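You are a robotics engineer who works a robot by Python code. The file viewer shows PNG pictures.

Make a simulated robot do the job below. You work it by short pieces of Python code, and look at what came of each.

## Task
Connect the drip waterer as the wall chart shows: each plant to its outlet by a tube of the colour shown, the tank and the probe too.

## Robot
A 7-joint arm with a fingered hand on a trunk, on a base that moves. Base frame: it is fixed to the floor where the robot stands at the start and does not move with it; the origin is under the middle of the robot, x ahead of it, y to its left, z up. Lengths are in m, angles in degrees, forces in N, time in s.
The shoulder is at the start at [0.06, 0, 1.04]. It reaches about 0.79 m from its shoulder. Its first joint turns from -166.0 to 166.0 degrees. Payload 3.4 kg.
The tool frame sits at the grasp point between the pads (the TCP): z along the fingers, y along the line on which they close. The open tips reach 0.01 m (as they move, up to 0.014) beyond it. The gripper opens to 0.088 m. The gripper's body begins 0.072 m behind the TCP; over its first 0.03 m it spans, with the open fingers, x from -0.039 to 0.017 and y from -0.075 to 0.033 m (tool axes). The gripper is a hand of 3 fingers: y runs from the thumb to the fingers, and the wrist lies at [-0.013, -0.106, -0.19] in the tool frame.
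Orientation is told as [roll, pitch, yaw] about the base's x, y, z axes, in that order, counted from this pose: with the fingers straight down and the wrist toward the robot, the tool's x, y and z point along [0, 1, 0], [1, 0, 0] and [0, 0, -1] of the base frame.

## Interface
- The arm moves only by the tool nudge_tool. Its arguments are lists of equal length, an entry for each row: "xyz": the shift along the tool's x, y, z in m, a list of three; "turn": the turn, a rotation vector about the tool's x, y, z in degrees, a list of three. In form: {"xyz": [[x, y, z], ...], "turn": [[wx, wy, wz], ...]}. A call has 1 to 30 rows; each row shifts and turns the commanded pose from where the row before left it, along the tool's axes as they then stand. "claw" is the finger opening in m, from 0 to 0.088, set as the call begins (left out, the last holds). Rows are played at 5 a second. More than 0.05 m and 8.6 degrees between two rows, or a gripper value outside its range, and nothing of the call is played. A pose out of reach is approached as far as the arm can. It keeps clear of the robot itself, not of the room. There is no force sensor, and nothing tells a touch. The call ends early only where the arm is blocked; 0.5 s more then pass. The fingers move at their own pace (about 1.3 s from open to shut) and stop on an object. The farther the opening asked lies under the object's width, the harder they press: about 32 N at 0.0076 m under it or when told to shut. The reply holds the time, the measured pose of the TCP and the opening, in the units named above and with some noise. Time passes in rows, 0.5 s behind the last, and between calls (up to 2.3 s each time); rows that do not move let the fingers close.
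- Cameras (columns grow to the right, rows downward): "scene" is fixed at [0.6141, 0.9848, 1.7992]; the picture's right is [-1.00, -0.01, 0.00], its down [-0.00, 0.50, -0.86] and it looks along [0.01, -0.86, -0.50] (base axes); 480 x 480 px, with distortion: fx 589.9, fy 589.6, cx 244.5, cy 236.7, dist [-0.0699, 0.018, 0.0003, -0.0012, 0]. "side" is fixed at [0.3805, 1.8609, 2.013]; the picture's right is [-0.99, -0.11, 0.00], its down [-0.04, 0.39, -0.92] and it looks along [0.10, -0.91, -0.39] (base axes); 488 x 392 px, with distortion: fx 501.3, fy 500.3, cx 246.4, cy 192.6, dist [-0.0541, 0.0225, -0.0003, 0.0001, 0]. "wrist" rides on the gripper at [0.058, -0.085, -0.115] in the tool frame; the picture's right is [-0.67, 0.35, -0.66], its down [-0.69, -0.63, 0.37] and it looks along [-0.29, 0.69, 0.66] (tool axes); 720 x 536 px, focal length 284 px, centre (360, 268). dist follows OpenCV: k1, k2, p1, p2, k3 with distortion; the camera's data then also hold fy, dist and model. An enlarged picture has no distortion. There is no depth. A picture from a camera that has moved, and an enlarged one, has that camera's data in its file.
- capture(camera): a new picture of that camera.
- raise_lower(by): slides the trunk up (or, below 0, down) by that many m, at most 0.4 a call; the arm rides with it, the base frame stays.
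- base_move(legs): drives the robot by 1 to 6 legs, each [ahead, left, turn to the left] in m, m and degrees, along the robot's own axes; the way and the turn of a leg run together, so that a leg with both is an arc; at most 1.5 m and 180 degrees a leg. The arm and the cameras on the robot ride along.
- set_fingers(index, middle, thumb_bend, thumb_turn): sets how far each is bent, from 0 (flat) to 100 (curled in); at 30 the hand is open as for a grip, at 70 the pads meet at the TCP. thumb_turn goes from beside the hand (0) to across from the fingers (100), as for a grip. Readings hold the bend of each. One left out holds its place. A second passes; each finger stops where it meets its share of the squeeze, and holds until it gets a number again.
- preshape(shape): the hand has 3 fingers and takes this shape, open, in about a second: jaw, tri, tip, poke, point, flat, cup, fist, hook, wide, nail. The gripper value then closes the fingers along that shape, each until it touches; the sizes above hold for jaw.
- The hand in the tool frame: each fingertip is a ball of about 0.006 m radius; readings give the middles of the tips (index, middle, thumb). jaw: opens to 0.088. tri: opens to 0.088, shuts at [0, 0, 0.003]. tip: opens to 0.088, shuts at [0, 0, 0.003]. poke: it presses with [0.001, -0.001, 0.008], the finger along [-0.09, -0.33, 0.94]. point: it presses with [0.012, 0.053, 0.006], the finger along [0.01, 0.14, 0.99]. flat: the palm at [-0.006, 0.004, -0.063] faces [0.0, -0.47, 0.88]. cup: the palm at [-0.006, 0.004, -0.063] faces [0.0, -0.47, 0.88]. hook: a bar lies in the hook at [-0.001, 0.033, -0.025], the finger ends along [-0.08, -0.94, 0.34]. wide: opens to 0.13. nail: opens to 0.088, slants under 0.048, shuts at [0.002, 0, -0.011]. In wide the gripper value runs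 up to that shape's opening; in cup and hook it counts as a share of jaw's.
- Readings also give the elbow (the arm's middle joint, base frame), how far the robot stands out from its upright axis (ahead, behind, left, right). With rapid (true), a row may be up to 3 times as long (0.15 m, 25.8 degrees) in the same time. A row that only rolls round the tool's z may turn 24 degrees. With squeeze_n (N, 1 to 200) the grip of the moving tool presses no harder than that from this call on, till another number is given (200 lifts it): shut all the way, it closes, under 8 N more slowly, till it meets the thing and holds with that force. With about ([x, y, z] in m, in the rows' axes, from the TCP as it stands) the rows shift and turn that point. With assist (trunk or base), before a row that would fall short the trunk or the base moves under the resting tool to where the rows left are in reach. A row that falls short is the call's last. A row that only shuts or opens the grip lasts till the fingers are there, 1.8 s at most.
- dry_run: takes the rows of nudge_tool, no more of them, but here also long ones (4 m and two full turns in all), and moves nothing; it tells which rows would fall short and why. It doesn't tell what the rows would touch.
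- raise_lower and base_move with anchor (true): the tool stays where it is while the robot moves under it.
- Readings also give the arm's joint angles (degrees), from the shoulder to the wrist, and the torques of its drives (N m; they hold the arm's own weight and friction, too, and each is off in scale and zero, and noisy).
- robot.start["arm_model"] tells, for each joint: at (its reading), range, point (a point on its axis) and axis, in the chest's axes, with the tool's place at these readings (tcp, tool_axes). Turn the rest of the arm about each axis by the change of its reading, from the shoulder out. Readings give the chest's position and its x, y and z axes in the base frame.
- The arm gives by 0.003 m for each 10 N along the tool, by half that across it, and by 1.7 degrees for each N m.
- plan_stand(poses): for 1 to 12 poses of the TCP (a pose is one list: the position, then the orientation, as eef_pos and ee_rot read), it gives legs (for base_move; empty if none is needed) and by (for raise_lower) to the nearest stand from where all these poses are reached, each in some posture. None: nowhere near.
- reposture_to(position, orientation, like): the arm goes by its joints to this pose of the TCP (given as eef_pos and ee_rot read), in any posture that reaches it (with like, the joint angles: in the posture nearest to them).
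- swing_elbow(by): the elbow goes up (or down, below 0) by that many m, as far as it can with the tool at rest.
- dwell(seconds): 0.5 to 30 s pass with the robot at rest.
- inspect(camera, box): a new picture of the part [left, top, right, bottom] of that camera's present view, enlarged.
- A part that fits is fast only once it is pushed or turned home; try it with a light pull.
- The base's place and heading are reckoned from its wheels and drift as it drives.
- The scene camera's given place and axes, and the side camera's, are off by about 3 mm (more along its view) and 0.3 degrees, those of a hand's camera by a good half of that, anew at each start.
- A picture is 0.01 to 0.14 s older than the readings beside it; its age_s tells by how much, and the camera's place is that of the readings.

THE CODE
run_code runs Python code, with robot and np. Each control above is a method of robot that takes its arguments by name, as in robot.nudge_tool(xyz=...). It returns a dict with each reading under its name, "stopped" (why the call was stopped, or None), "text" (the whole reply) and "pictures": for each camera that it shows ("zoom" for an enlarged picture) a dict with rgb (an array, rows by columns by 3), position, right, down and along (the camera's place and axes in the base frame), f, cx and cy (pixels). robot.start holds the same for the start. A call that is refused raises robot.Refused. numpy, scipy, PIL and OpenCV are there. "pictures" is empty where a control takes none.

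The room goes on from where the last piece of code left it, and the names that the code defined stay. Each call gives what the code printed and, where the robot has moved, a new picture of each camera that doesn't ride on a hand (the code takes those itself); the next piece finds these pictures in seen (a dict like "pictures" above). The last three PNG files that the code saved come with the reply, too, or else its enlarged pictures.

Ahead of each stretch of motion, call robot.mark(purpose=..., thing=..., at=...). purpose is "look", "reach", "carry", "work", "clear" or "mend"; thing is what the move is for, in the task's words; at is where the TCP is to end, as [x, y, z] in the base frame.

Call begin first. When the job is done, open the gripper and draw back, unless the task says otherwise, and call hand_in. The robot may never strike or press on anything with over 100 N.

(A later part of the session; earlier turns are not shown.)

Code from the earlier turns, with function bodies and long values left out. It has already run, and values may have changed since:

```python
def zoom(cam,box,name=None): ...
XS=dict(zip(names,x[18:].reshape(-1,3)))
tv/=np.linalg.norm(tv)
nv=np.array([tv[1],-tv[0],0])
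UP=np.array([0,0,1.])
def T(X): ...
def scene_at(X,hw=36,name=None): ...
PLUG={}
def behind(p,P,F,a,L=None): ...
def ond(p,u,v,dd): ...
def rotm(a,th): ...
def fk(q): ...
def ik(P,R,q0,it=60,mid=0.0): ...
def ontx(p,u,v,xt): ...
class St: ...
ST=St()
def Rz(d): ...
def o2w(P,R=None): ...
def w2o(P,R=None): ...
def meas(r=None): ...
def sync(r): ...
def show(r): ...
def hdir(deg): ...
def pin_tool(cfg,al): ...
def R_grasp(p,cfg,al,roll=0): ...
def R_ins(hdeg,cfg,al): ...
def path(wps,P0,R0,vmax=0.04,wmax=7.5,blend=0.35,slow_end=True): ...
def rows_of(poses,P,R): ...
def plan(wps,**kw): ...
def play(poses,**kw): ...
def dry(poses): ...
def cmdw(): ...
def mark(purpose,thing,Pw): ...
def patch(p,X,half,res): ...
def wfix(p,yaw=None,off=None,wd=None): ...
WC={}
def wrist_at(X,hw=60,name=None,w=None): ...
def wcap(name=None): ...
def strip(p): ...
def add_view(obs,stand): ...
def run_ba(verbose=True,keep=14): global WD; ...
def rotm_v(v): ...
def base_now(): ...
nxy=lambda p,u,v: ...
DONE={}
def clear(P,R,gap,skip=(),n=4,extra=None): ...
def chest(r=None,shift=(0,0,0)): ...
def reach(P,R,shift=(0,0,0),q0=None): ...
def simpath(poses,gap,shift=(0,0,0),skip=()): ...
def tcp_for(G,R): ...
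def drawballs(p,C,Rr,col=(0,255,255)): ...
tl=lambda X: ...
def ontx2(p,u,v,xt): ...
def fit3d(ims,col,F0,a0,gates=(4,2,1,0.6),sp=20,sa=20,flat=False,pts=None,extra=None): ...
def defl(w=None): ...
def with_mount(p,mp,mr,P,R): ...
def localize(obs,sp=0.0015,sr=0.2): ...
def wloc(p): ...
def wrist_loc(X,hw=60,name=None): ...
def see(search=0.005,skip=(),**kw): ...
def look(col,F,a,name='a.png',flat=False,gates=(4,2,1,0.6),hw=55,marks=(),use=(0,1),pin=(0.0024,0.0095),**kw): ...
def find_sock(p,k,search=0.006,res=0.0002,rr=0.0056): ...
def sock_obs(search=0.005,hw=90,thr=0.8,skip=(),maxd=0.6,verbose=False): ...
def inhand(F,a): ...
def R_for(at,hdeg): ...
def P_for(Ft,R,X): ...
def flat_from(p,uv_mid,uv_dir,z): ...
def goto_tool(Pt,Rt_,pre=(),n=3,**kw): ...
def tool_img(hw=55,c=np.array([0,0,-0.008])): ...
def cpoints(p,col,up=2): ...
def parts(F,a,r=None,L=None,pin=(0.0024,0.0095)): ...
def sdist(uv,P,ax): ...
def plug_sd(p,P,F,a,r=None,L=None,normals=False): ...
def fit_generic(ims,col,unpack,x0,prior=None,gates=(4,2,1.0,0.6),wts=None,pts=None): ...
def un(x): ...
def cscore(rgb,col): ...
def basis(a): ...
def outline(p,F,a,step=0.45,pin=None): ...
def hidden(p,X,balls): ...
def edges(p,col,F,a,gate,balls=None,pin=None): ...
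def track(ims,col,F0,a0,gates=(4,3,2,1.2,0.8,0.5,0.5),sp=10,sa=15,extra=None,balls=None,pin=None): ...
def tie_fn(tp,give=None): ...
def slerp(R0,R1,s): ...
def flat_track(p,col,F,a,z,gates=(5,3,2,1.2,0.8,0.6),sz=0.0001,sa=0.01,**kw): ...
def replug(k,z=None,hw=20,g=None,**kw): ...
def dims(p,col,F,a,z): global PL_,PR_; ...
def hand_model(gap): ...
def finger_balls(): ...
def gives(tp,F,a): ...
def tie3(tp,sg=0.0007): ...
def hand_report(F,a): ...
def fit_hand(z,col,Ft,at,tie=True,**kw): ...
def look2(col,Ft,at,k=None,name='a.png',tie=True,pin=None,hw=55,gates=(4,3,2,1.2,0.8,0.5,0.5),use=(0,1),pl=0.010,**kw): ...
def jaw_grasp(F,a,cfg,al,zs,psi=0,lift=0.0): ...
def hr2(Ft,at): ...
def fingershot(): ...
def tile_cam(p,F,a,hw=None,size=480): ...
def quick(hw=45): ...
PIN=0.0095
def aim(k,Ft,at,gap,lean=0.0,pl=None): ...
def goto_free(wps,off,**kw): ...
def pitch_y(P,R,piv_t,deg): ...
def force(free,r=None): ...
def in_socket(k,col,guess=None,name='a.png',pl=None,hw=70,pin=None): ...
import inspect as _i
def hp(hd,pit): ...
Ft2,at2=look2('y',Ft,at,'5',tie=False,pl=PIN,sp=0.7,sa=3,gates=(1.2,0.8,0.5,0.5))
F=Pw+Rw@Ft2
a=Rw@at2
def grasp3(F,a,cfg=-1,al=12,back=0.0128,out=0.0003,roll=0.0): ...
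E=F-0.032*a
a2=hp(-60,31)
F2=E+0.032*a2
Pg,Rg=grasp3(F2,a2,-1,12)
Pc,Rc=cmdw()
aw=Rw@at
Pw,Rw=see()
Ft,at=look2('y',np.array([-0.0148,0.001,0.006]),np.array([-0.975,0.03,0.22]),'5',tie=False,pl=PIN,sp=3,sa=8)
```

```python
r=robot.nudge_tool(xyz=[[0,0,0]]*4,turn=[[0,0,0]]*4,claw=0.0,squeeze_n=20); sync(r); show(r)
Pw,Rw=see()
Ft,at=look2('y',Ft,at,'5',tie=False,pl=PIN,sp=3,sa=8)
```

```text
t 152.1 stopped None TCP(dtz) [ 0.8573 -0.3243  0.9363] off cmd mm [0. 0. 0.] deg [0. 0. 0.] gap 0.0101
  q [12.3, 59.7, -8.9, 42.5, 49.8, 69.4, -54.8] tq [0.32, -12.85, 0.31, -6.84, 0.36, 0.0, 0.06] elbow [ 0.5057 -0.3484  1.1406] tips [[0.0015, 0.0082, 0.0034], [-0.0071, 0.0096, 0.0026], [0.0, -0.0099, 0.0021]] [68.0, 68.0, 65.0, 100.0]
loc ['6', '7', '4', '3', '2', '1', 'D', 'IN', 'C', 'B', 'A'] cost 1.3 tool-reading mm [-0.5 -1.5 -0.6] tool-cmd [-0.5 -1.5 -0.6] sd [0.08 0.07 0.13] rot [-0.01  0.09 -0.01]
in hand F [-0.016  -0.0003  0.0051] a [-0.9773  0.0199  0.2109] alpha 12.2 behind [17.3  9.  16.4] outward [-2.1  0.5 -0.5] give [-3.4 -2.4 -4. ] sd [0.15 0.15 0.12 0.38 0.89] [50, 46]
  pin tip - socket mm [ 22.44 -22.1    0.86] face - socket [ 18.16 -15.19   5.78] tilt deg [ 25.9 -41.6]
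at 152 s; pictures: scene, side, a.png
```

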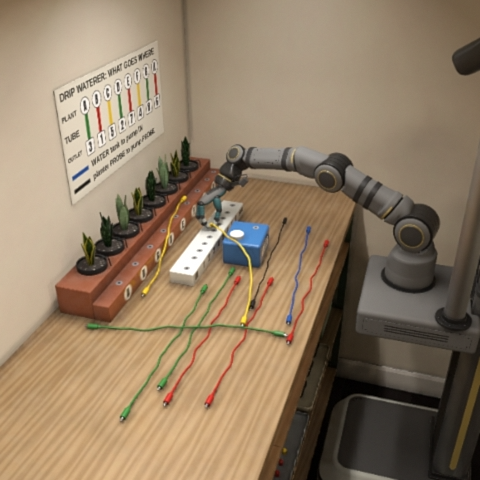

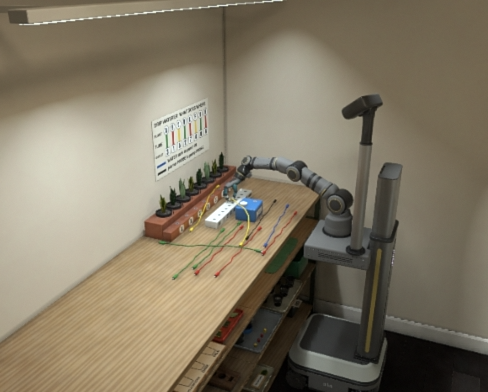

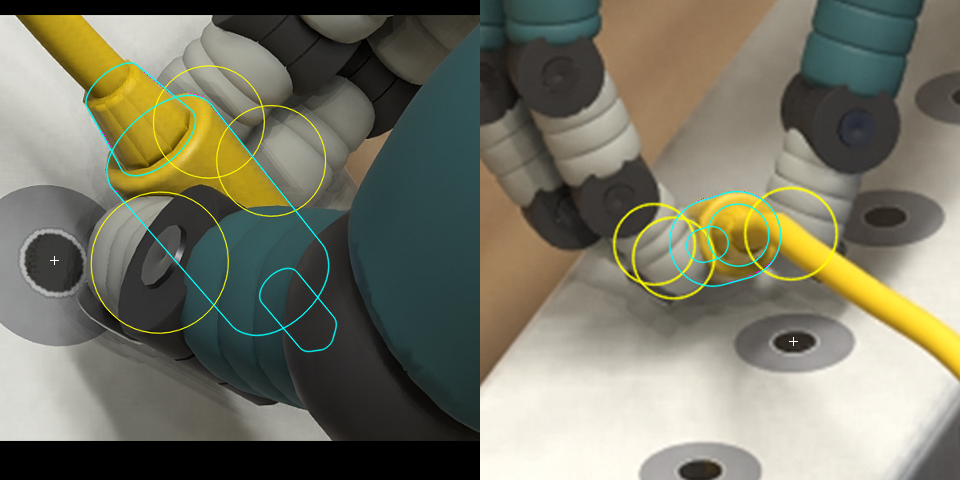

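```python
for h in (75,85,95):
    R=R_for(at,h); P=P_for(Ft,R,XS['5'])
    print(h,T(P),clear(P,R,0.010),reach(P,R))
R=R_for(at,85); Ph=P_for(Ft,R,XS['5']+UP*(PIN+0.005))
Pw,Rw=WC['tool']
mid=(0.5*(Pw+Ph)+UP*0.012,slerp(Rw,R,0.45))
poses=plan([(Pw+UP*0.008,slerp(Rw,R,0.05),1),mid,(Ph,R)])
print(len(poses)); print(simpath.__doc__); 
print(poses[0])
```

```text
75 [ 0.8454 -0.3241  0.9366] [('mid-pump', 0.4), ('mtip-pump', 0.8), ('palm-pump', 1.5), ('ttip-pump', 9.3)] (np.float64(0.468), [34, 53, 13, 85, 97, 57, -56], 0.0)
85 [ 0.8457 -0.324   0.9366] [('mid-pump', 0.4), ('mtip-pump', 0.8), ('palm-pump', 1.5), ('ttip-pump', 9.3)] (np.float64(0.504), [32, 60, 10, 72, 86, 65, -46], 0.0)
95 [ 0.846  -0.3239  0.9366] [('flange-pump', -2.5), ('mid-pump', 0.4), ('mtip-pump', 0.8), ('palm-pump', 1.5)] (np.float64(0.541), [29, 69, 8, 54, 78, 75, -37], 0.0)
11
None
(array([ 0.7202, -0.5481,  0.9398]), array([[-0.2098,  0.9754, -0.0675],
       [ 0.914 ,  0.2202,  0.3407],
       [ 0.3472,  0.0098, -0.9377]]))
at 152 s; pictures: none, as the robot has not moved
```

```python
mark('carry','yellow tube plug to outlet 5',Ph)
R=R_for(at,82); Ph=P_for(Ft,R,XS['5']+UP*(PIN+0.005))
mid=(0.5*(Pw+Ph)+UP*0.012,slerp(Rw,R,0.45))
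print(simpath(plan([(Pw+UP*0.008,slerp(Rw,R,0.05),1),mid,(Ph,R)]),0.01))
r=goto_tool(Ph,R,pre=[(Pw+UP*0.008,slerp(Rw,R,0.05),1),mid],n=None)
Pw,Rw=see()
Ft,at=look2('y',Ft,at,'5',tie=False,pl=PIN,sp=3,sa=8)
```

```text
(11, [('mtip-pump', 7.6), ('ttip-pump', 9.8), ('mid-pump', 12.1), ('itip-pump', 12.6), ('palm-pump', 16.0)], [31, 55, 10, 77, 90, 63, -48], 0.0001)
Traceback (most recent call last):
  File "code106", line 6, in <module>
    r=goto_tool(Ph,R,pre=[(Pw+UP*0.008,slerp(Rw,R,0.05),1),mid],n=None)
  File "code42", line 7, in goto_tool
    return play(plan([cv(w[0],w[1])+tuple(w[2:]) for w in pre]+[cv(Pt,Rt_)+(n,)]),**kw)
                ~~~~^^^^^^^^^^^^^^^^^^^^^^^^^^^^^^^^^^^^^^^^^^^^^^^^^^^^^^^^^^^^^
TypeError: '<' not supported between instances of 'float' and 'NoneType'
at 152 s; pictures: none, as the robot has not moved
```

```python
r=goto_tool(Ph,R,pre=[(Pw+UP*0.008,slerp(Rw,R,0.05),1),mid],n=3)
Pw,Rw=see()
Ft,at=look2('y',Ft,at,'5',tie=False,pl=PIN,sp=3,sa=8)
```

```text
t 154.8 stopped None TCP(dtz) [ 0.8455 -0.3231  0.9522] off cmd mm [-0.6 -0.5  0.5] deg [-0.2 -0.1 -0.3] gap 0.0095
  q [29.3, 54.7, 7.2, 77.2, 91.8, 63.8, -48.1] tq [0.41, -12.11, 1.77, -5.75, 0.47, 0.68, 0.01] elbow [ 0.4721 -0.4028  1.1626] tips [[0.004, 0.0095, 0.003], [-0.0087, 0.0103, 0.0032], [-0.001, -0.0096, 0.0028]] [68.0, 67.0, 65.0, 100.0]
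loc ['4', '3', '2', '1', 'D', 'IN', 'B', 'A'] cost 1.7 tool-reading mm [-0.6 -0.1 -1.9] tool-cmd [-1.2 -0.6 -1.4] sd [0.22 0.2  0.22] rot [-0.02  0.08  0.28]
in hand F [-0.0161 -0.      0.0042] a [-0.9759  0.0544  0.211 ] alpha 12.2 behind [19.3  6.9 15.5] outward [-3.  -0.5 -1.8] give [-1.5 -1.8 -4.4] sd [0.06 0.11 0.08 0.48 0.37] [48, 64]
  pin tip - socket mm [-0.1  -0.09  4.27] face - socket [-0.44 -0.01 13.77] tilt deg [ 2.  -0.5]
at 155 s; pictures: scene, side, a.png
```

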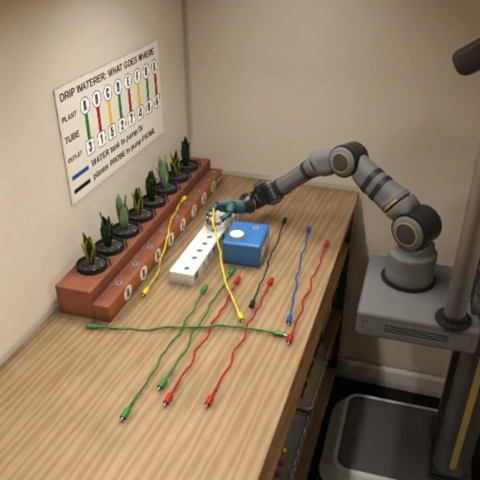

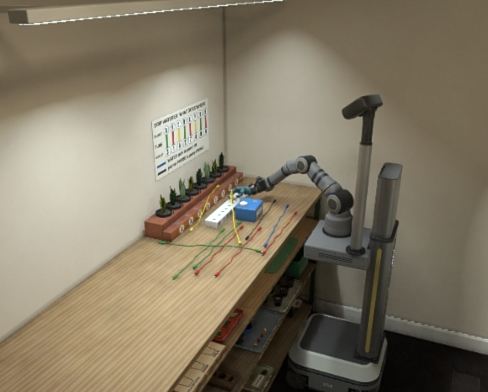

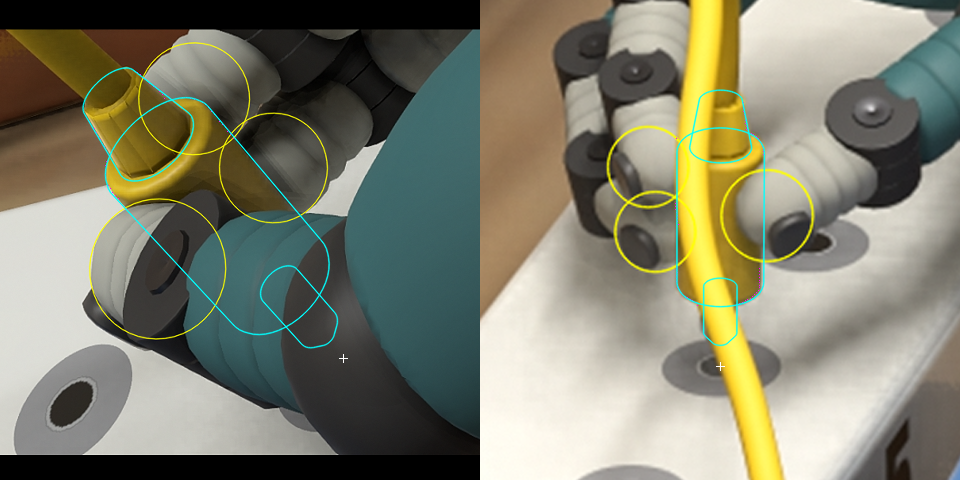

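```python
def tq_avg(n=6):
    return np.mean([robot.dwell(seconds=0.5)['joint torques'] for _ in range(n)],0)
r0=ST.last
free5=np.array(r0['joint torques'])
Pt,Rt_=aim('5',Ft,at,0.002)
mark('work','yellow tube plug into outlet 5',Pt-UP*0.0115)
r=goto_tool(Pt-UP*0.0075,Rt_,pre=[(Pt,Rt_,1)],n=3)
print(force(free5))
Pw,Rw=see()
Ft,at=look2('y',Ft,at,'5',tie=False,pl=PIN,sp=2,sa=5,hw=55)
```

```text
t 156.2 stopped None TCP(dtz) [ 0.8475 -0.3233  0.9439] off cmd mm [ 0.3 -0.7  2. ] deg [ 0.  -0.  -0.3] gap 0.0095
  q [29.0, 56.0, 6.8, 76.0, 91.0, 63.5, -45.8] tq [0.02, -9.66, 0.91, -4.56, -0.1, 0.04, -0.18] elbow [ 0.477  -0.4021  1.1564] tips [[0.004, 0.0095, 0.003], [-0.0087, 0.0103, 0.0032], [-0.001, -0.0096, 0.0028]] [68.0, 67.0, 65.0, 100.0]
[-1.1 -0.5  4.8]
loc ['4', '3', '2', 'F', '1', 'IN'] cost 0.4 tool-reading mm [-1.9 -0.7 -1. ] tool-cmd [-1.6 -1.3  1. ] sd [0.1  0.15 0.17] rot [0.03 0.08 0.  ]
in hand F [-0.0159  0.0005  0.0046] a [-0.9771  0.0599  0.204 ] alpha 11.8 behind [19.2  6.7 15.5] outward [-2.5 -0.1 -1.3] give [-2.1 -2.3 -4. ] sd [0.09 0.13 0.09 0.61 0.41] [46, 49]
  pin tip - socket mm [ 0.25 -0.32 -2.99] face - socket [ 0.21 -0.31  6.51] tilt deg [ 0.3 -0. ]
at 156 s; pictures: scene, side, a.png
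```

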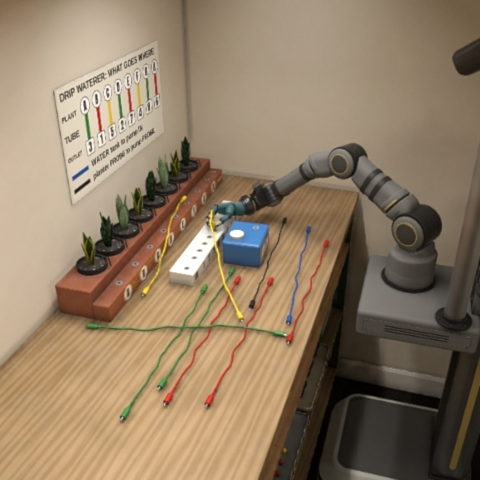

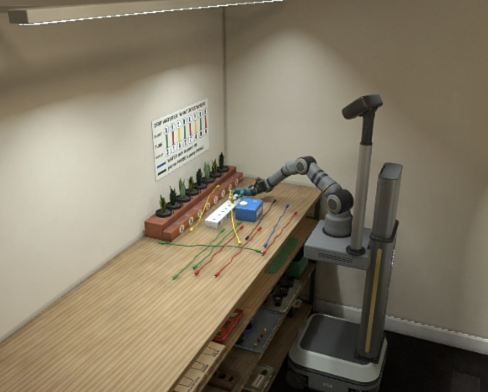

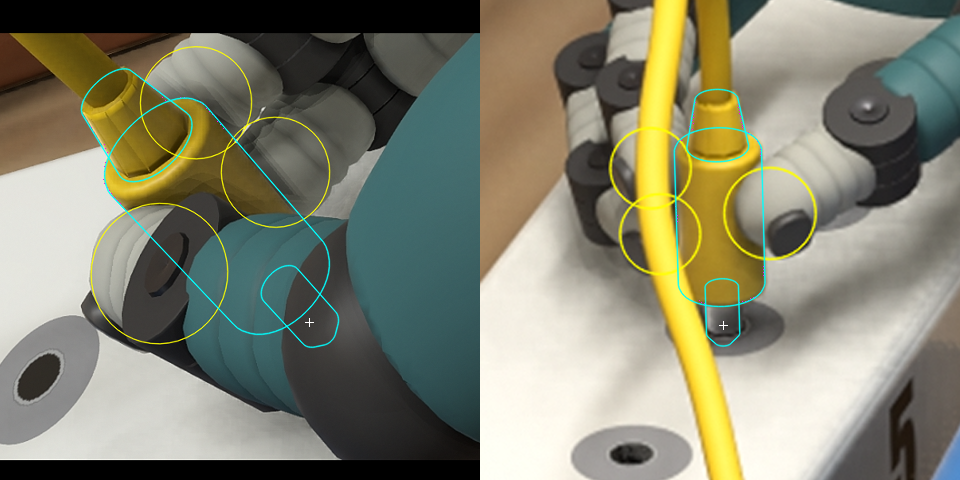

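```python
free5=np.array(ST.last['joint torques'])
def push(dz,n=2,dxy=None,**kw):
    Pc,Rc=cmdw()
    d=-UP*dz+(0 if dxy is None else dxy)
    return play(plan([(Pc+d,Rc,n)]),**kw)
r=push(0.0035)
print(force(free5))
Pw,Rw=see()
Ft,at=look2('y',Ft,at,'5',tie=False,pl=PIN,sp=2,sa=5,hw=55)
```

```text
t 157.1 stopped None TCP(dtz) [ 0.8455 -0.3231  0.9422] off cmd mm [-1.6 -0.4  3.8] deg [ 0.  -0.2 -0.2] gap 0.0095
  q [29.0, 56.3, 6.9, 75.8, 91.1, 63.6, -46.1] tq [0.34, -8.36, 0.25, -3.51, -0.46, -0.37, -0.26] elbow [ 0.4792 -0.3997  1.1527] tips [[0.004, 0.0095, 0.003], [-0.0087, 0.0103, 0.0032], [-0.0001, -0.0095, 0.0016]] [68.0, 67.0, 65.0, 100.0]
[0.9 0.4 2.5]
loc ['4', '3', '2', 'F', '1', 'IN'] cost 0.8 tool-reading mm [ 0.1 -1.  -0.8] tool-cmd [-1.5 -1.4  2.9] sd [0.1  0.15 0.17] rot [ 0.07  0.06 -0.06]
in hand F [-0.0156  0.0005  0.0047] a [-0.9762  0.0521  0.2101] alpha 12.1 behind [19.   6.5 16.3] outward [-2.4  0.  -0.2] give [-2.2 -2.3 -4.2] sd [0.14 0.14 0.09 0.71 0.52] [43, 43]
  pin tip - socket mm [ 0.24 -0.14 -4.26] face - socket [ 0.26 -0.2   5.24] tilt deg [-0.1  0.4]
at 157 s; pictures: scene, side, a.png
```

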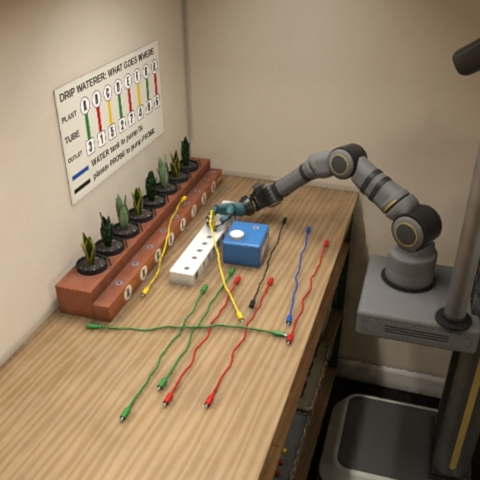

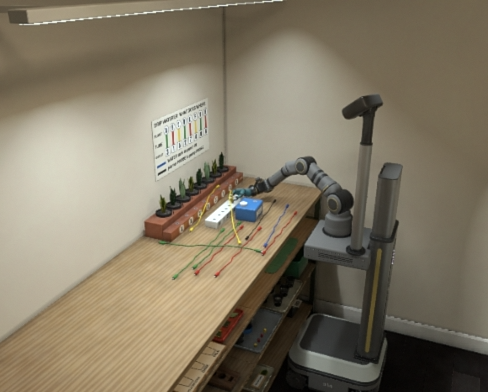

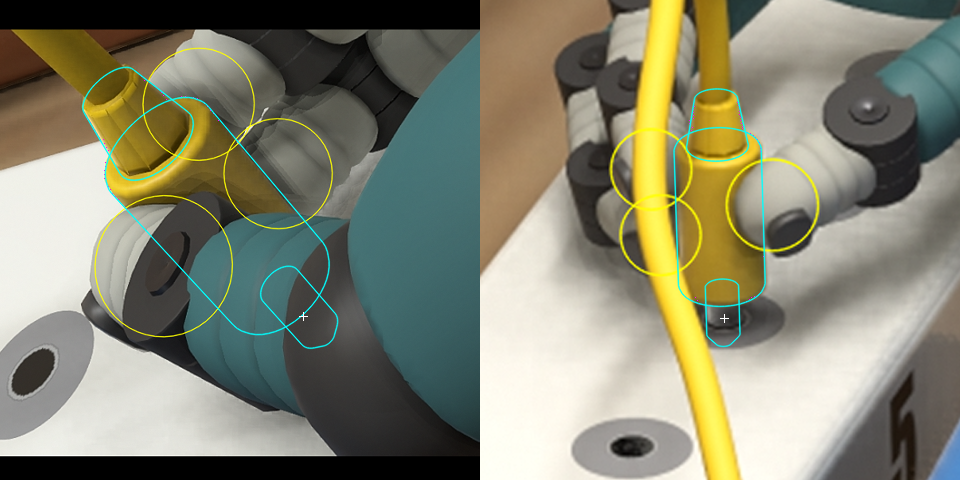

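```python
r=push(0.0035)
print(force(free5))
Pw,Rw=see()
Ft,at=look2('y',Ft,at,'5',tie=False,pl=PIN,sp=2,sa=5,hw=55)
```

```text
t 158.0 stopped None TCP(dtz) [ 0.8473 -0.3229  0.9415] off cmd mm [ 0.2 -0.2  6.6] deg [ 0.2 -0.4 -0.2] gap 0.0094
  q [29.0, 56.8, 6.9, 75.5, 91.1, 63.6, -46.3] tq [0.09, -6.77, -0.21, -1.89, -0.98, -1.03, -0.45] elbow [ 0.4776 -0.4024  1.1562] tips [[0.004, 0.0095, 0.003], [-0.0087, 0.0103, 0.0032], [0.0012, -0.0097, 0.0015]] [68.0, 67.0, 65.0, 100.0]
[ 1.8 -0.1  5.8]
loc ['4', '3', '2', 'F', '1', 'IN', 'B'] cost 1.7 tool-reading mm [-1.5 -1.4 -2.1] tool-cmd [-1.3 -1.6  4.5] sd [0.1  0.15 0.12] rot [0.06 0.07 0.04]
in hand F [-0.0149  0.0001  0.0046] a [-0.9781  0.0277  0.2061] alpha 11.9 behind [18.6  6.1 16.7] outward [-2.3  0.1 -0.3] give [-2.3 -2.1 -4. ] sd [0.08 0.12 0.08 0.55 0.41] [45, 62]
  pin tip - socket mm [ 0.   -0.18 -5.51] face - socket [ 0.23 -0.26  3.99] tilt deg [-1.3  0.4]
at 158 s; pictures: scene, side, a.png
```

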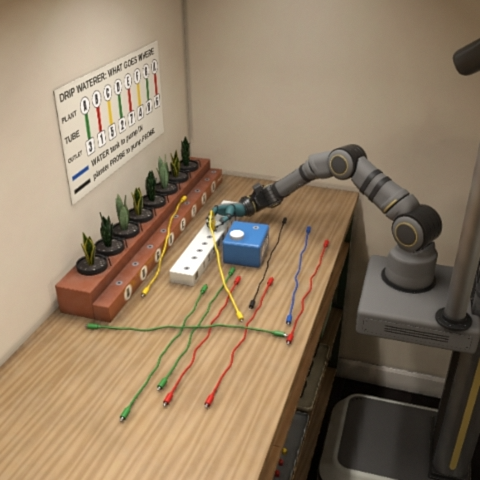

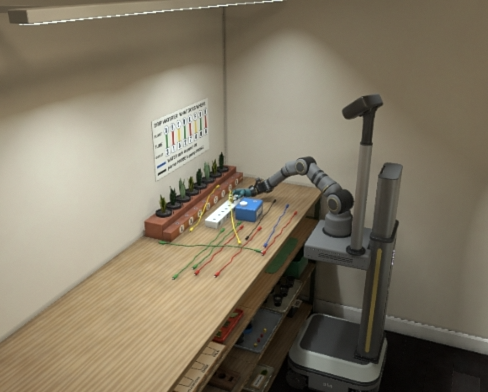

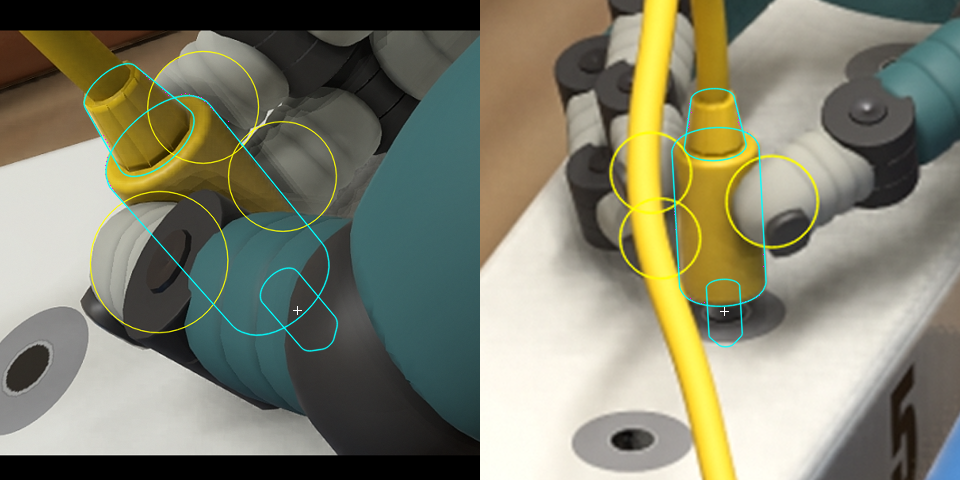

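```python
r=push(0.0035)
print(force(free5))
Pw,Rw=see()
Ft,at=look2('y',Ft,at,'5',tie=False,pl=PIN,sp=2,sa=5,hw=55)
```

```text
t 159.1 stopped None TCP(dtz) [ 0.8468 -0.3224  0.9357] off cmd mm [-0.4  0.3  4.3] deg [ 0.1 -0.5 -0.2] gap 0.0096
  q [29.0, 57.5, 7.0, 75.2, 91.3, 63.6, -46.8] tq [0.24, -6.05, -0.62, -1.13, -1.18, -1.22, -0.46] elbow [ 0.4813 -0.4035  1.1499] tips [[0.004, 0.0095, 0.003], [-0.01, 0.0098, 0.0018], [0.0012, -0.0097, 0.0015]] [68.0, 68.0, 65.0, 100.0]
[2.9 0.  7.2]
loc ['4', '3', '2'] cost 0.5 tool-reading mm [-0.3 -0.9 -1. ] tool-cmd [-0.7 -0.6  3.3] sd [0.69 0.52 0.57] rot [ 0.06 -0.02  0.08]
in hand F [-0.0148 -0.0005  0.0034] a [-0.986   0.0084  0.1664] alpha 9.6 behind [18.5  4.9 16.2] outward [-2.8  0.8 -0.8] give [-1.9 -2.1 -4.2] sd [0.06 0.13 0.09 0.54 0.39] [47, 77]
  pin tip - socket mm [-0.42 -0.6  -9.79] face - socket [ 0.04 -0.33 -0.3 ] tilt deg [-2.7 -1.6]
at 159 s; pictures: scene, side, a.png
```

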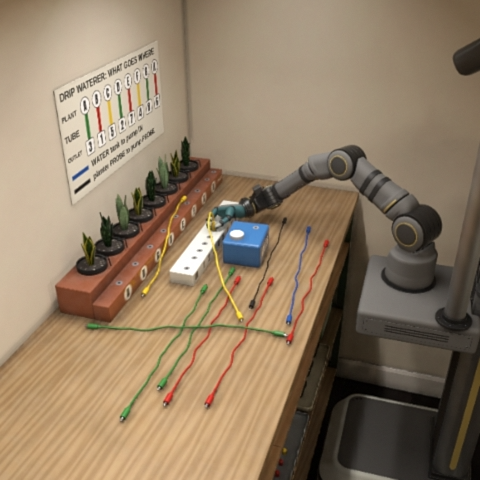

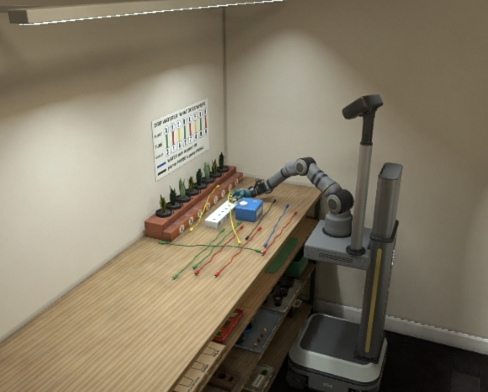

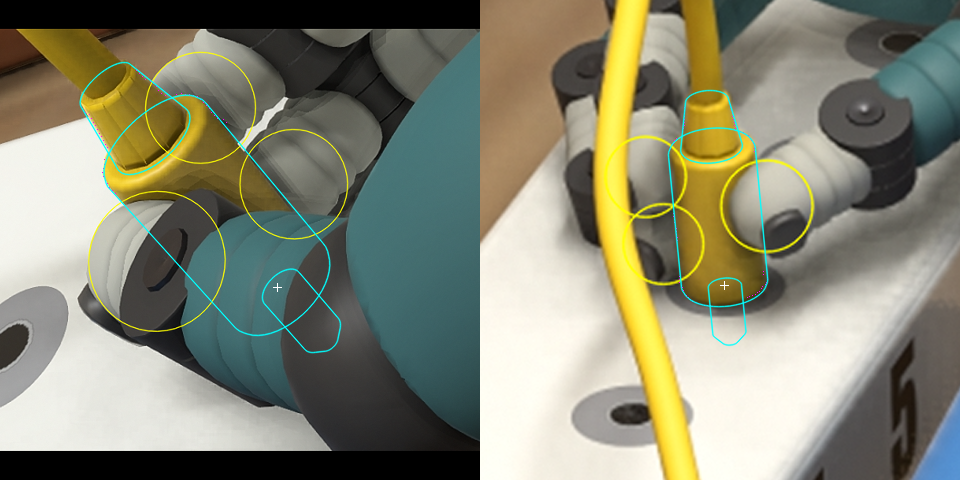

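```python
r=push(-0.0062)
print(force(free5))
Pw,Rw=see()
Ft,at=look2('y',Ft,at,'5',tie=False,pl=PIN,sp=2,sa=5,hw=55)
```

```text
t 160.0 stopped None TCP(dtz) [ 0.8476 -0.3226  0.9366] off cmd mm [ 0.4  0.1 -1. ] deg [ 0.1 -0.1 -0.2] gap 0.0096
  q [29.0, 56.9, 7.0, 75.7, 91.1, 63.4, -46.5] tq [0.08, -11.57, 1.01, -5.25, 0.14, 0.37, 0.01] elbow [ 0.4771 -0.4036  1.1538] tips [[0.004, 0.0095, 0.003], [-0.01, 0.0098, 0.0018], [-0.0012, -0.0101, 0.0017]] [68.0, 67.0, 65.0, 100.0]
[ 1.1  0.5 -3.3]
loc ['4', '3', '2', 'F', 'E', '1', 'IN'] cost 2.7 tool-reading mm [-1.7 -1.  -0.8] tool-cmd [-1.3 -0.9 -1.8] sd [0.1  0.14 0.16] rot [ 0.07 -0.03 -0.08]
in hand F [-0.0158  0.      0.0042] a [-0.9822  0.0242  0.186 ] alpha 10.7 behind [19.5  5.9 15.1] outward [-2.5  1.2 -0.3] give [-2.2 -2.5 -3.5] sd [0.07 0.13 0.09 0.59 0.43] [44, 85]
  pin tip - socket mm [-0.39 -0.36 -9.95] face - socket [-0.08 -0.22 -0.45] tilt deg [-1.9 -0.8]
at 160 s; pictures: scene, side, a.png
```

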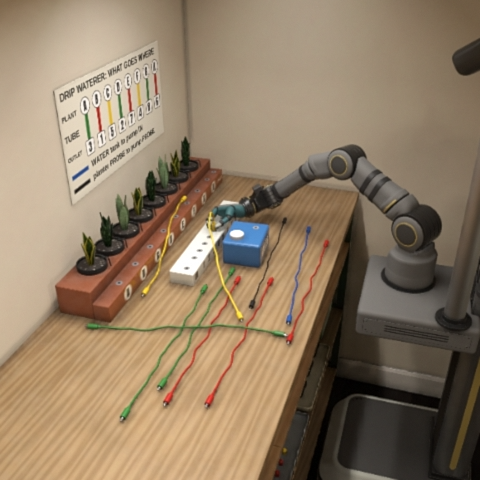

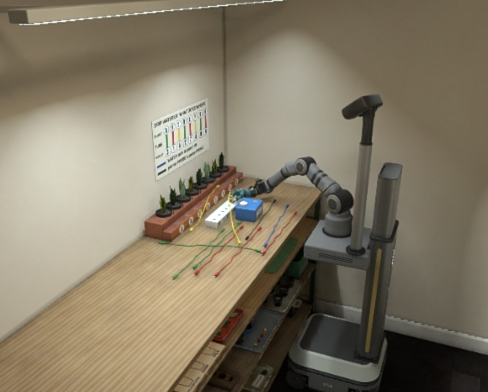

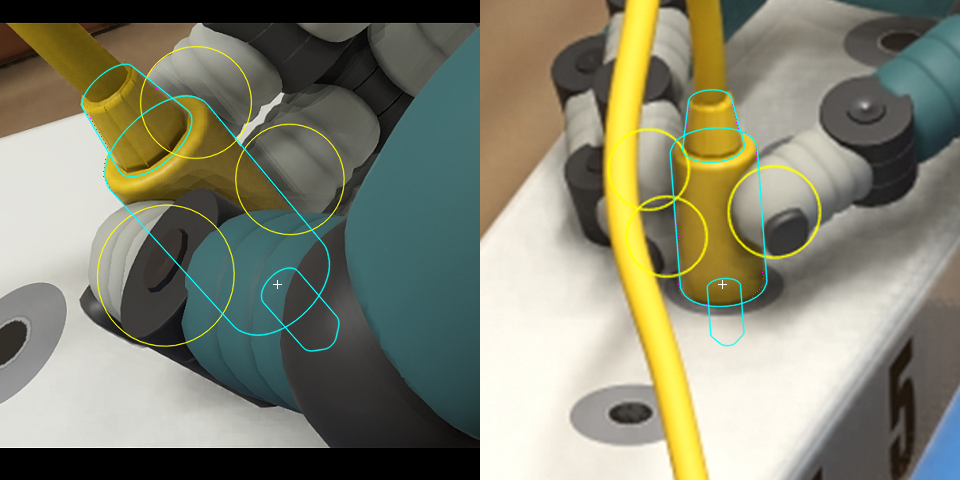

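```python
r=push(-0.0025,n=1)
print(force(free5))
Pw,Rw=see()
Ft,at=look2('y',Ft,at,'5',tie=False,pl=PIN,sp=2,sa=5,hw=55)
```

```text
t 160.8 stopped None TCP(dtz) [ 0.8457 -0.3232  0.9388] off cmd mm [-1.5 -0.6 -1.3] deg [ 0.1  0.1 -0.3] gap 0.0096
  q [29.0, 56.6, 7.0, 75.9, 91.0, 63.3, -46.3] tq [0.18, -13.99, 2.15, -7.13, 0.87, 1.37, 0.23] elbow [ 0.4765 -0.4028  1.1543] tips [[0.004, 0.0095, 0.003], [-0.01, 0.0098, 0.0018], [-0.0012, -0.0101, 0.0017]] [68.0, 67.0, 65.0, 100.0]
[ 0.9  0.6 -8.4]
loc ['4', '3', '2', 'F', '1', 'IN'] cost 0.6 tool-reading mm [ 0.2 -0.3 -2. ] tool-cmd [-1.2 -0.8 -3.4] sd [0.1  0.15 0.16] rot [0.06 0.09 0.08]
in hand F [-0.0168  0.0002  0.0044] a [-0.9803  0.036   0.1943] alpha 11.2 behind [20.3  6.8 16.2] outward [-2.7  1.2 -0.4] give [-2.1 -2.5 -3.6] sd [0.07 0.13 0.09 0.61 0.43] [43, 77]
  pin tip - socket mm [-0.2  -0.26 -9.99] face - socket [ 0.03 -0.17 -0.5 ] tilt deg [-1.4 -0.5]
at 161 s; pictures: scene, side, a.png
```

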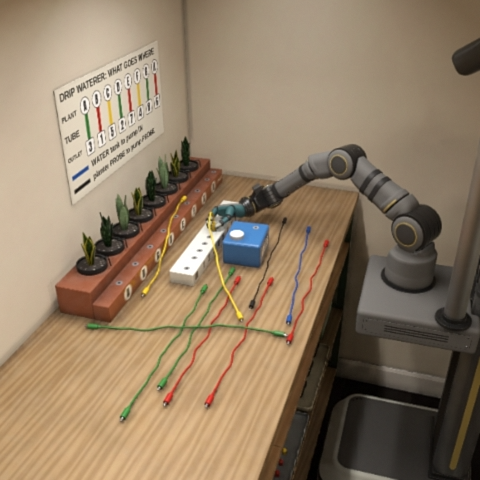

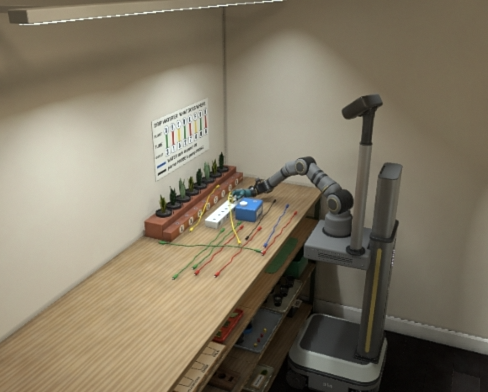

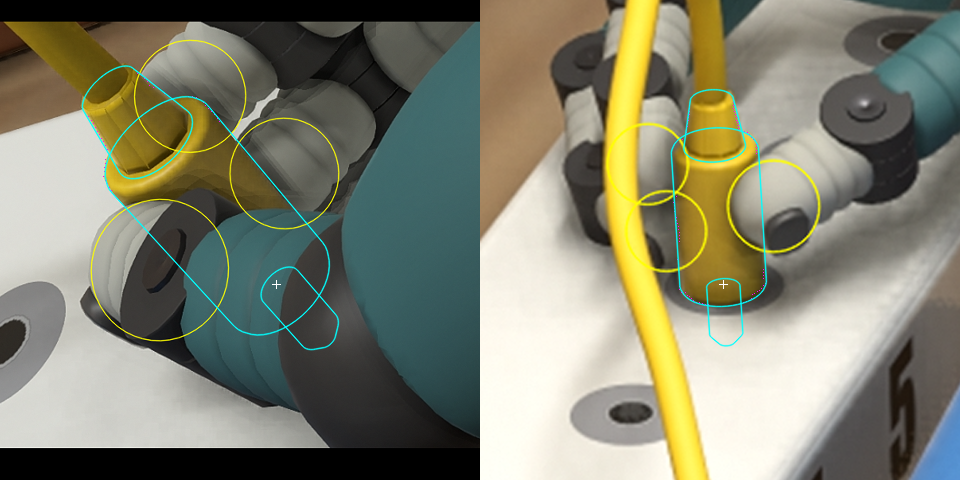

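```python
print(DONE)
z=zoom('scene',[60,170,340,450],'a.png')
z=zoom('scene',[200,250,320,370],'b.png')
z=zoom('scene',[120,170,260,310],'c.png')
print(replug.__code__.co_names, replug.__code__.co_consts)
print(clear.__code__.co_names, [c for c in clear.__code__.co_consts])
print({k:(np.round(T(v[0]),3), round(np.degrees(np.arctan2(v[1]@tv,v[1]@nv)))) for k,v in PLUG.items()})
```

```text
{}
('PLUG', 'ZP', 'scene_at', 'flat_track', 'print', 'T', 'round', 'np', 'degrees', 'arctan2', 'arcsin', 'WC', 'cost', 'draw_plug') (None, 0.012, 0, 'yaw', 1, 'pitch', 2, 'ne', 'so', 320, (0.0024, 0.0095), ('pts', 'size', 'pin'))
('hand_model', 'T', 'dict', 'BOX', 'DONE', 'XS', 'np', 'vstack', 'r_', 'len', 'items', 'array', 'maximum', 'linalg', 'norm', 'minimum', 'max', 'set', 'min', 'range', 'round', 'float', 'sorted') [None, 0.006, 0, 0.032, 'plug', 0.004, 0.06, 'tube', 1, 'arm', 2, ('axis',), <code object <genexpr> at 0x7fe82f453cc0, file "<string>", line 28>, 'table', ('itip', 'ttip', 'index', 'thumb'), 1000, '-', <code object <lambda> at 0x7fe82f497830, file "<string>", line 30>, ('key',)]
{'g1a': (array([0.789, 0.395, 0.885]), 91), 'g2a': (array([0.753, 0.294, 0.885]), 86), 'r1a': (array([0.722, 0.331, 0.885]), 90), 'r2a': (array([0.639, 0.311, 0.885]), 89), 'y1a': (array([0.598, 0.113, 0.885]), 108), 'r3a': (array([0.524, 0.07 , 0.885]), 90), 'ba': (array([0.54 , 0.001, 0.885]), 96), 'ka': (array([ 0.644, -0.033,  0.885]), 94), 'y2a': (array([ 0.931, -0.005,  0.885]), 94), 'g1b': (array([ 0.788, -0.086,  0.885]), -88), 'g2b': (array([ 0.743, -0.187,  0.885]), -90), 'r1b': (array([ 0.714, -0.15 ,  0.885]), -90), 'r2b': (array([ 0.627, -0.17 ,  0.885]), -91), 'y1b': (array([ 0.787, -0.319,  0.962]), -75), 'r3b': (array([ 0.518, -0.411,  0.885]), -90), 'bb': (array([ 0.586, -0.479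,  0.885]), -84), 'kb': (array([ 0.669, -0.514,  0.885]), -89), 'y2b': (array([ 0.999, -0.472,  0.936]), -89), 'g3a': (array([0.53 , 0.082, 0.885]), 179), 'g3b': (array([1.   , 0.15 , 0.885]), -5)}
at 161 s; pictures: a.png, b.png, c.png
```

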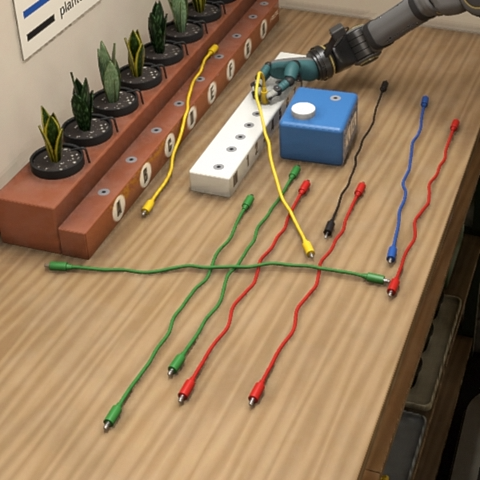

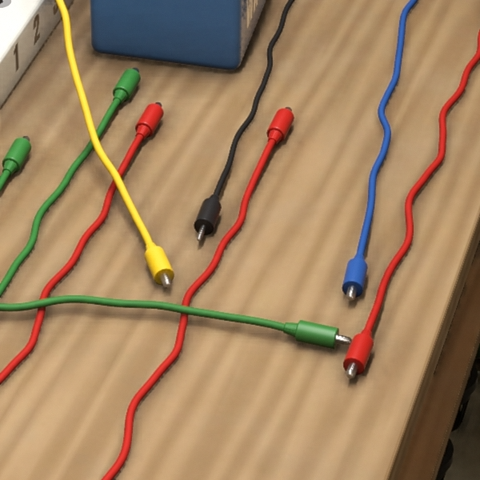

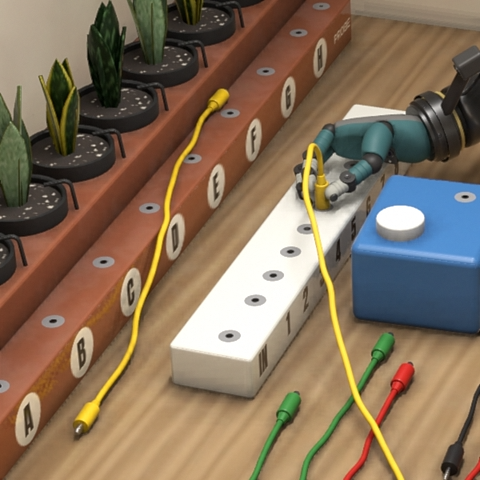

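```python
import linecache
import re
def src(name):
    out=None
    for i in range(200):
        k='code%d'%i
        if k not in linecache.cache: continue
        L=linecache.cache[k][2]
        for j,l in enumerate(L):
            if l.startswith('def %s('%name):
                blk=[l]
                for m in L[j+1:]:
                    if m.strip() and not m.startswith((' ','\t')): break
                    blk.append(m)
                out=''.join(x if x.endswith('\n') else x+'\n' for x in blk).rstrip()
    return out
for n in 'reach simpath clear hand_model plan path play rows_of see localize sock_obs find_sock add_view run_ba base_now chest ik look2 hand_report track flat_track wcap wrist_loc scene_at force finger_balls'.split():
    print(src(n))
```

```text
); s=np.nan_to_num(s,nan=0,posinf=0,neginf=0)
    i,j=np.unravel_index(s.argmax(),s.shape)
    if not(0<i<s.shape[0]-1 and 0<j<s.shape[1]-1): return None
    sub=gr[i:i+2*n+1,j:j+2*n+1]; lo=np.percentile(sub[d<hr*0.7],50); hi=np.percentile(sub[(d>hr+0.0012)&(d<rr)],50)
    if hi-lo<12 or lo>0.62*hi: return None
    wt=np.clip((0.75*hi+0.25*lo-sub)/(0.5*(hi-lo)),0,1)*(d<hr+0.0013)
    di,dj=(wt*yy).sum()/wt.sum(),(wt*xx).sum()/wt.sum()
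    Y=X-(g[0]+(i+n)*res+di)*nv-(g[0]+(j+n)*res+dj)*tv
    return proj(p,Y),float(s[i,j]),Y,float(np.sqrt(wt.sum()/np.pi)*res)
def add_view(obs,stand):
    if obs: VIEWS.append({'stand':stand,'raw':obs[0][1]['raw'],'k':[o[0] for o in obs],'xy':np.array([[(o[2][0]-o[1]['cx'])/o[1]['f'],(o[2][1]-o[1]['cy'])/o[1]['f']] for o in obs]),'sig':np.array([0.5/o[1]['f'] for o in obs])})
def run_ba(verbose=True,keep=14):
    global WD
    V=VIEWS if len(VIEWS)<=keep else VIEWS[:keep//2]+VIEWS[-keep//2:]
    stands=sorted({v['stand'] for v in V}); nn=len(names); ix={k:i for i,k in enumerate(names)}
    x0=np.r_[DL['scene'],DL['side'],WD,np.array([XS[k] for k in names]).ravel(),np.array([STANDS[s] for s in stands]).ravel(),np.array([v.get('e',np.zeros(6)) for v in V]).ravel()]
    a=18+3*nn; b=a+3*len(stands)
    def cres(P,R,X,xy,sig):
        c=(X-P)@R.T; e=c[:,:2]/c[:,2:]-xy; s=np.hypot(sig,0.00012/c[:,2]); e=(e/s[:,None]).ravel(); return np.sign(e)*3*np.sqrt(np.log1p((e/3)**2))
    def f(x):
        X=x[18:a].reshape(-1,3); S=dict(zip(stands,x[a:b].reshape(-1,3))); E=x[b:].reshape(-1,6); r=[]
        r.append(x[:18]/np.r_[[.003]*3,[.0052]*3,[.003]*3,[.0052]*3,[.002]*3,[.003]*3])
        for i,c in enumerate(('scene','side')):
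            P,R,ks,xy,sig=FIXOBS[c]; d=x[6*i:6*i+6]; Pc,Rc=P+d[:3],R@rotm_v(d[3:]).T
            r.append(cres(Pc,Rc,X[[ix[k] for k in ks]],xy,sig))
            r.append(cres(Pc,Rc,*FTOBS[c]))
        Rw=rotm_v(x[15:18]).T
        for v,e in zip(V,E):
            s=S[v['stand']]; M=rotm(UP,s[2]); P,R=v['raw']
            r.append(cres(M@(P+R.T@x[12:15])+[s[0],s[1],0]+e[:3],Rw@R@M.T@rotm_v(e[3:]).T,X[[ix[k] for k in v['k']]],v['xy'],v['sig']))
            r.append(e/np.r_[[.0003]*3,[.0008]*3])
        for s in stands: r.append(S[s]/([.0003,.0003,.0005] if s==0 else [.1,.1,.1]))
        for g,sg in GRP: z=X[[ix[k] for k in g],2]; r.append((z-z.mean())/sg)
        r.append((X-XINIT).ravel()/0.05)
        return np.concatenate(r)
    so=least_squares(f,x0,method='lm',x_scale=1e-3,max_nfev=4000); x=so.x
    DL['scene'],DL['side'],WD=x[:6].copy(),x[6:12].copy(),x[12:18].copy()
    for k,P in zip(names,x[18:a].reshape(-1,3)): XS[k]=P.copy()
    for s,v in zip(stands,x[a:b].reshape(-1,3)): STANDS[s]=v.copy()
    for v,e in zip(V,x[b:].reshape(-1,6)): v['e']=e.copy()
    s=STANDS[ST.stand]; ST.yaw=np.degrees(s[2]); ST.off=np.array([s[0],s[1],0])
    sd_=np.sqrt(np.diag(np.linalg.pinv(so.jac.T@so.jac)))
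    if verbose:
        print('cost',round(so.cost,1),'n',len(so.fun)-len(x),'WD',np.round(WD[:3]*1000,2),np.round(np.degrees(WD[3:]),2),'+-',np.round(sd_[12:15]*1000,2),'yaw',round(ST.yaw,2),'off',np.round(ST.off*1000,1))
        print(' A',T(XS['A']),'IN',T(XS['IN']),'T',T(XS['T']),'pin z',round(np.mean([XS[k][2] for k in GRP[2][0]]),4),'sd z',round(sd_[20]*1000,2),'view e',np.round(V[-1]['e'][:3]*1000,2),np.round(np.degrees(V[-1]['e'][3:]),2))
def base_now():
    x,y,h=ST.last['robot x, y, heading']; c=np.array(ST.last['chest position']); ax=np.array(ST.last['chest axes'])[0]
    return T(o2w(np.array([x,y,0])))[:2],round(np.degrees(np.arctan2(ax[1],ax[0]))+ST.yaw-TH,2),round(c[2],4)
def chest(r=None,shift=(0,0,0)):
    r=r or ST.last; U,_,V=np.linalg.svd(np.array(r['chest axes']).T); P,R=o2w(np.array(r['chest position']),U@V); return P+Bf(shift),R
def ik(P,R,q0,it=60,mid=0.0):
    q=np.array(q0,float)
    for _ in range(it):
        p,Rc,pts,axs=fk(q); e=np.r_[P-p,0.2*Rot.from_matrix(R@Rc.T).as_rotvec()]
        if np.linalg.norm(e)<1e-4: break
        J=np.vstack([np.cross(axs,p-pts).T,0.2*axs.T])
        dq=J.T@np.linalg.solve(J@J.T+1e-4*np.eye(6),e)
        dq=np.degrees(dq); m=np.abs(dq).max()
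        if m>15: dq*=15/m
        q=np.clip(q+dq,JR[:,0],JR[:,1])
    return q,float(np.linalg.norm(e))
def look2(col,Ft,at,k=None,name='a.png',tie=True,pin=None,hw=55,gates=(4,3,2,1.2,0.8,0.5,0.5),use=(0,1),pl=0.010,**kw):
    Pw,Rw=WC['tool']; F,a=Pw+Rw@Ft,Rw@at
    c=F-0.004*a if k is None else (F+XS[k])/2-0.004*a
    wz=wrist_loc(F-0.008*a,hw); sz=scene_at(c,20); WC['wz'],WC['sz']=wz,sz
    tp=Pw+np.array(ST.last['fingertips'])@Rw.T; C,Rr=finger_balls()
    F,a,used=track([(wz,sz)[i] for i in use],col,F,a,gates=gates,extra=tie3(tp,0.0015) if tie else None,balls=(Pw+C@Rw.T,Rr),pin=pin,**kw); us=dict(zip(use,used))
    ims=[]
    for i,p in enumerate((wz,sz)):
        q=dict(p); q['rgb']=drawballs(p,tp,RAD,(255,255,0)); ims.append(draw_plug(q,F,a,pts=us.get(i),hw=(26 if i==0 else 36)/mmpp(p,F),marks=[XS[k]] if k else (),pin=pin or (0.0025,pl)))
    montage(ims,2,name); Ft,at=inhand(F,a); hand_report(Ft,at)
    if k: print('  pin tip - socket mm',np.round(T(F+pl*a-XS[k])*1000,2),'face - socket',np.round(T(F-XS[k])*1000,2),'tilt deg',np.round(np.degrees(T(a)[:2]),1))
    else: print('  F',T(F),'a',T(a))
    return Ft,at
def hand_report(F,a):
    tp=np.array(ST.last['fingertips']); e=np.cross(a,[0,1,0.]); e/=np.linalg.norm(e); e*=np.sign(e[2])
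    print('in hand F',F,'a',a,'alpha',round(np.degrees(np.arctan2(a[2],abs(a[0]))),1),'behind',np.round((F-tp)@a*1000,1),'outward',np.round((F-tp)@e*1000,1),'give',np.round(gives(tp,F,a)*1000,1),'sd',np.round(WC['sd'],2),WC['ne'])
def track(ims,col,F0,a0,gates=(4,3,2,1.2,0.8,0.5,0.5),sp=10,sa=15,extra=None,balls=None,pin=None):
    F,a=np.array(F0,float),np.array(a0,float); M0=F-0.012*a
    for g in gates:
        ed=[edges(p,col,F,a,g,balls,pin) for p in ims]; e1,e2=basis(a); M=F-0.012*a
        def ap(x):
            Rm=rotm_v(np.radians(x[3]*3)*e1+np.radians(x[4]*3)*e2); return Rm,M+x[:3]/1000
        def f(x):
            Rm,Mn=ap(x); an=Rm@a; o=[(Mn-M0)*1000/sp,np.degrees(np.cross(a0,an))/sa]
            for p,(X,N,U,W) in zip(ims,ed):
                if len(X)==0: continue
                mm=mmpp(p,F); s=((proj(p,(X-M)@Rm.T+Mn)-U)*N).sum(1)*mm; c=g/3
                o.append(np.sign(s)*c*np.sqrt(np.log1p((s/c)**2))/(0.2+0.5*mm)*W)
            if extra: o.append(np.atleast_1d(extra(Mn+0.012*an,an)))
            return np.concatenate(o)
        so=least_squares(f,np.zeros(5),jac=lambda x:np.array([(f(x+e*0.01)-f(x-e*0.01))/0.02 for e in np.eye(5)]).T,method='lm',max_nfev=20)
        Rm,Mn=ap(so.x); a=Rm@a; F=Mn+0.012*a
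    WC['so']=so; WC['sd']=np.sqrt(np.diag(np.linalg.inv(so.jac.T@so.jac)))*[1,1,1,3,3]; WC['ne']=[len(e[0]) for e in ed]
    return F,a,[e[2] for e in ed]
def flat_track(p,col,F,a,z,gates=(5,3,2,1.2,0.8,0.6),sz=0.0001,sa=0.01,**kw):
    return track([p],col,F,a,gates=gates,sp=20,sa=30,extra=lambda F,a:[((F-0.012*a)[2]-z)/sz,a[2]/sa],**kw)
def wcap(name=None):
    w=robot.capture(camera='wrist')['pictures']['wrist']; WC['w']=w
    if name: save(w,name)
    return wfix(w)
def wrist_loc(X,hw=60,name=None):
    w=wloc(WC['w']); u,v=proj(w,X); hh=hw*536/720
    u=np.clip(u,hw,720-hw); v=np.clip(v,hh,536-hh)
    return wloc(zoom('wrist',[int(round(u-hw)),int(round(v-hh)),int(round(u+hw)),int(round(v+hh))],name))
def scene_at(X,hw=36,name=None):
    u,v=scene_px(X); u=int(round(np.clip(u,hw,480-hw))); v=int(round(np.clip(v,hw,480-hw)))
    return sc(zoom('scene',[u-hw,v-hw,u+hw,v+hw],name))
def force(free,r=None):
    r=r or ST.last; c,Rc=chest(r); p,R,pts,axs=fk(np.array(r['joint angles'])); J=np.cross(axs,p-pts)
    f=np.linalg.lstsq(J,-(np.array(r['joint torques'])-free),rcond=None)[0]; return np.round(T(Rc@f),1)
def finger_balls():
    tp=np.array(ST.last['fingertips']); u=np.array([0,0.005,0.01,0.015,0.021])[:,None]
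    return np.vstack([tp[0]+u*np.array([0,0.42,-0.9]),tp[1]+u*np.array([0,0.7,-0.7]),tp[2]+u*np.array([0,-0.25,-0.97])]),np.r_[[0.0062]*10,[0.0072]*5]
at 161 s; pictures: none, as the robot has not moved
```

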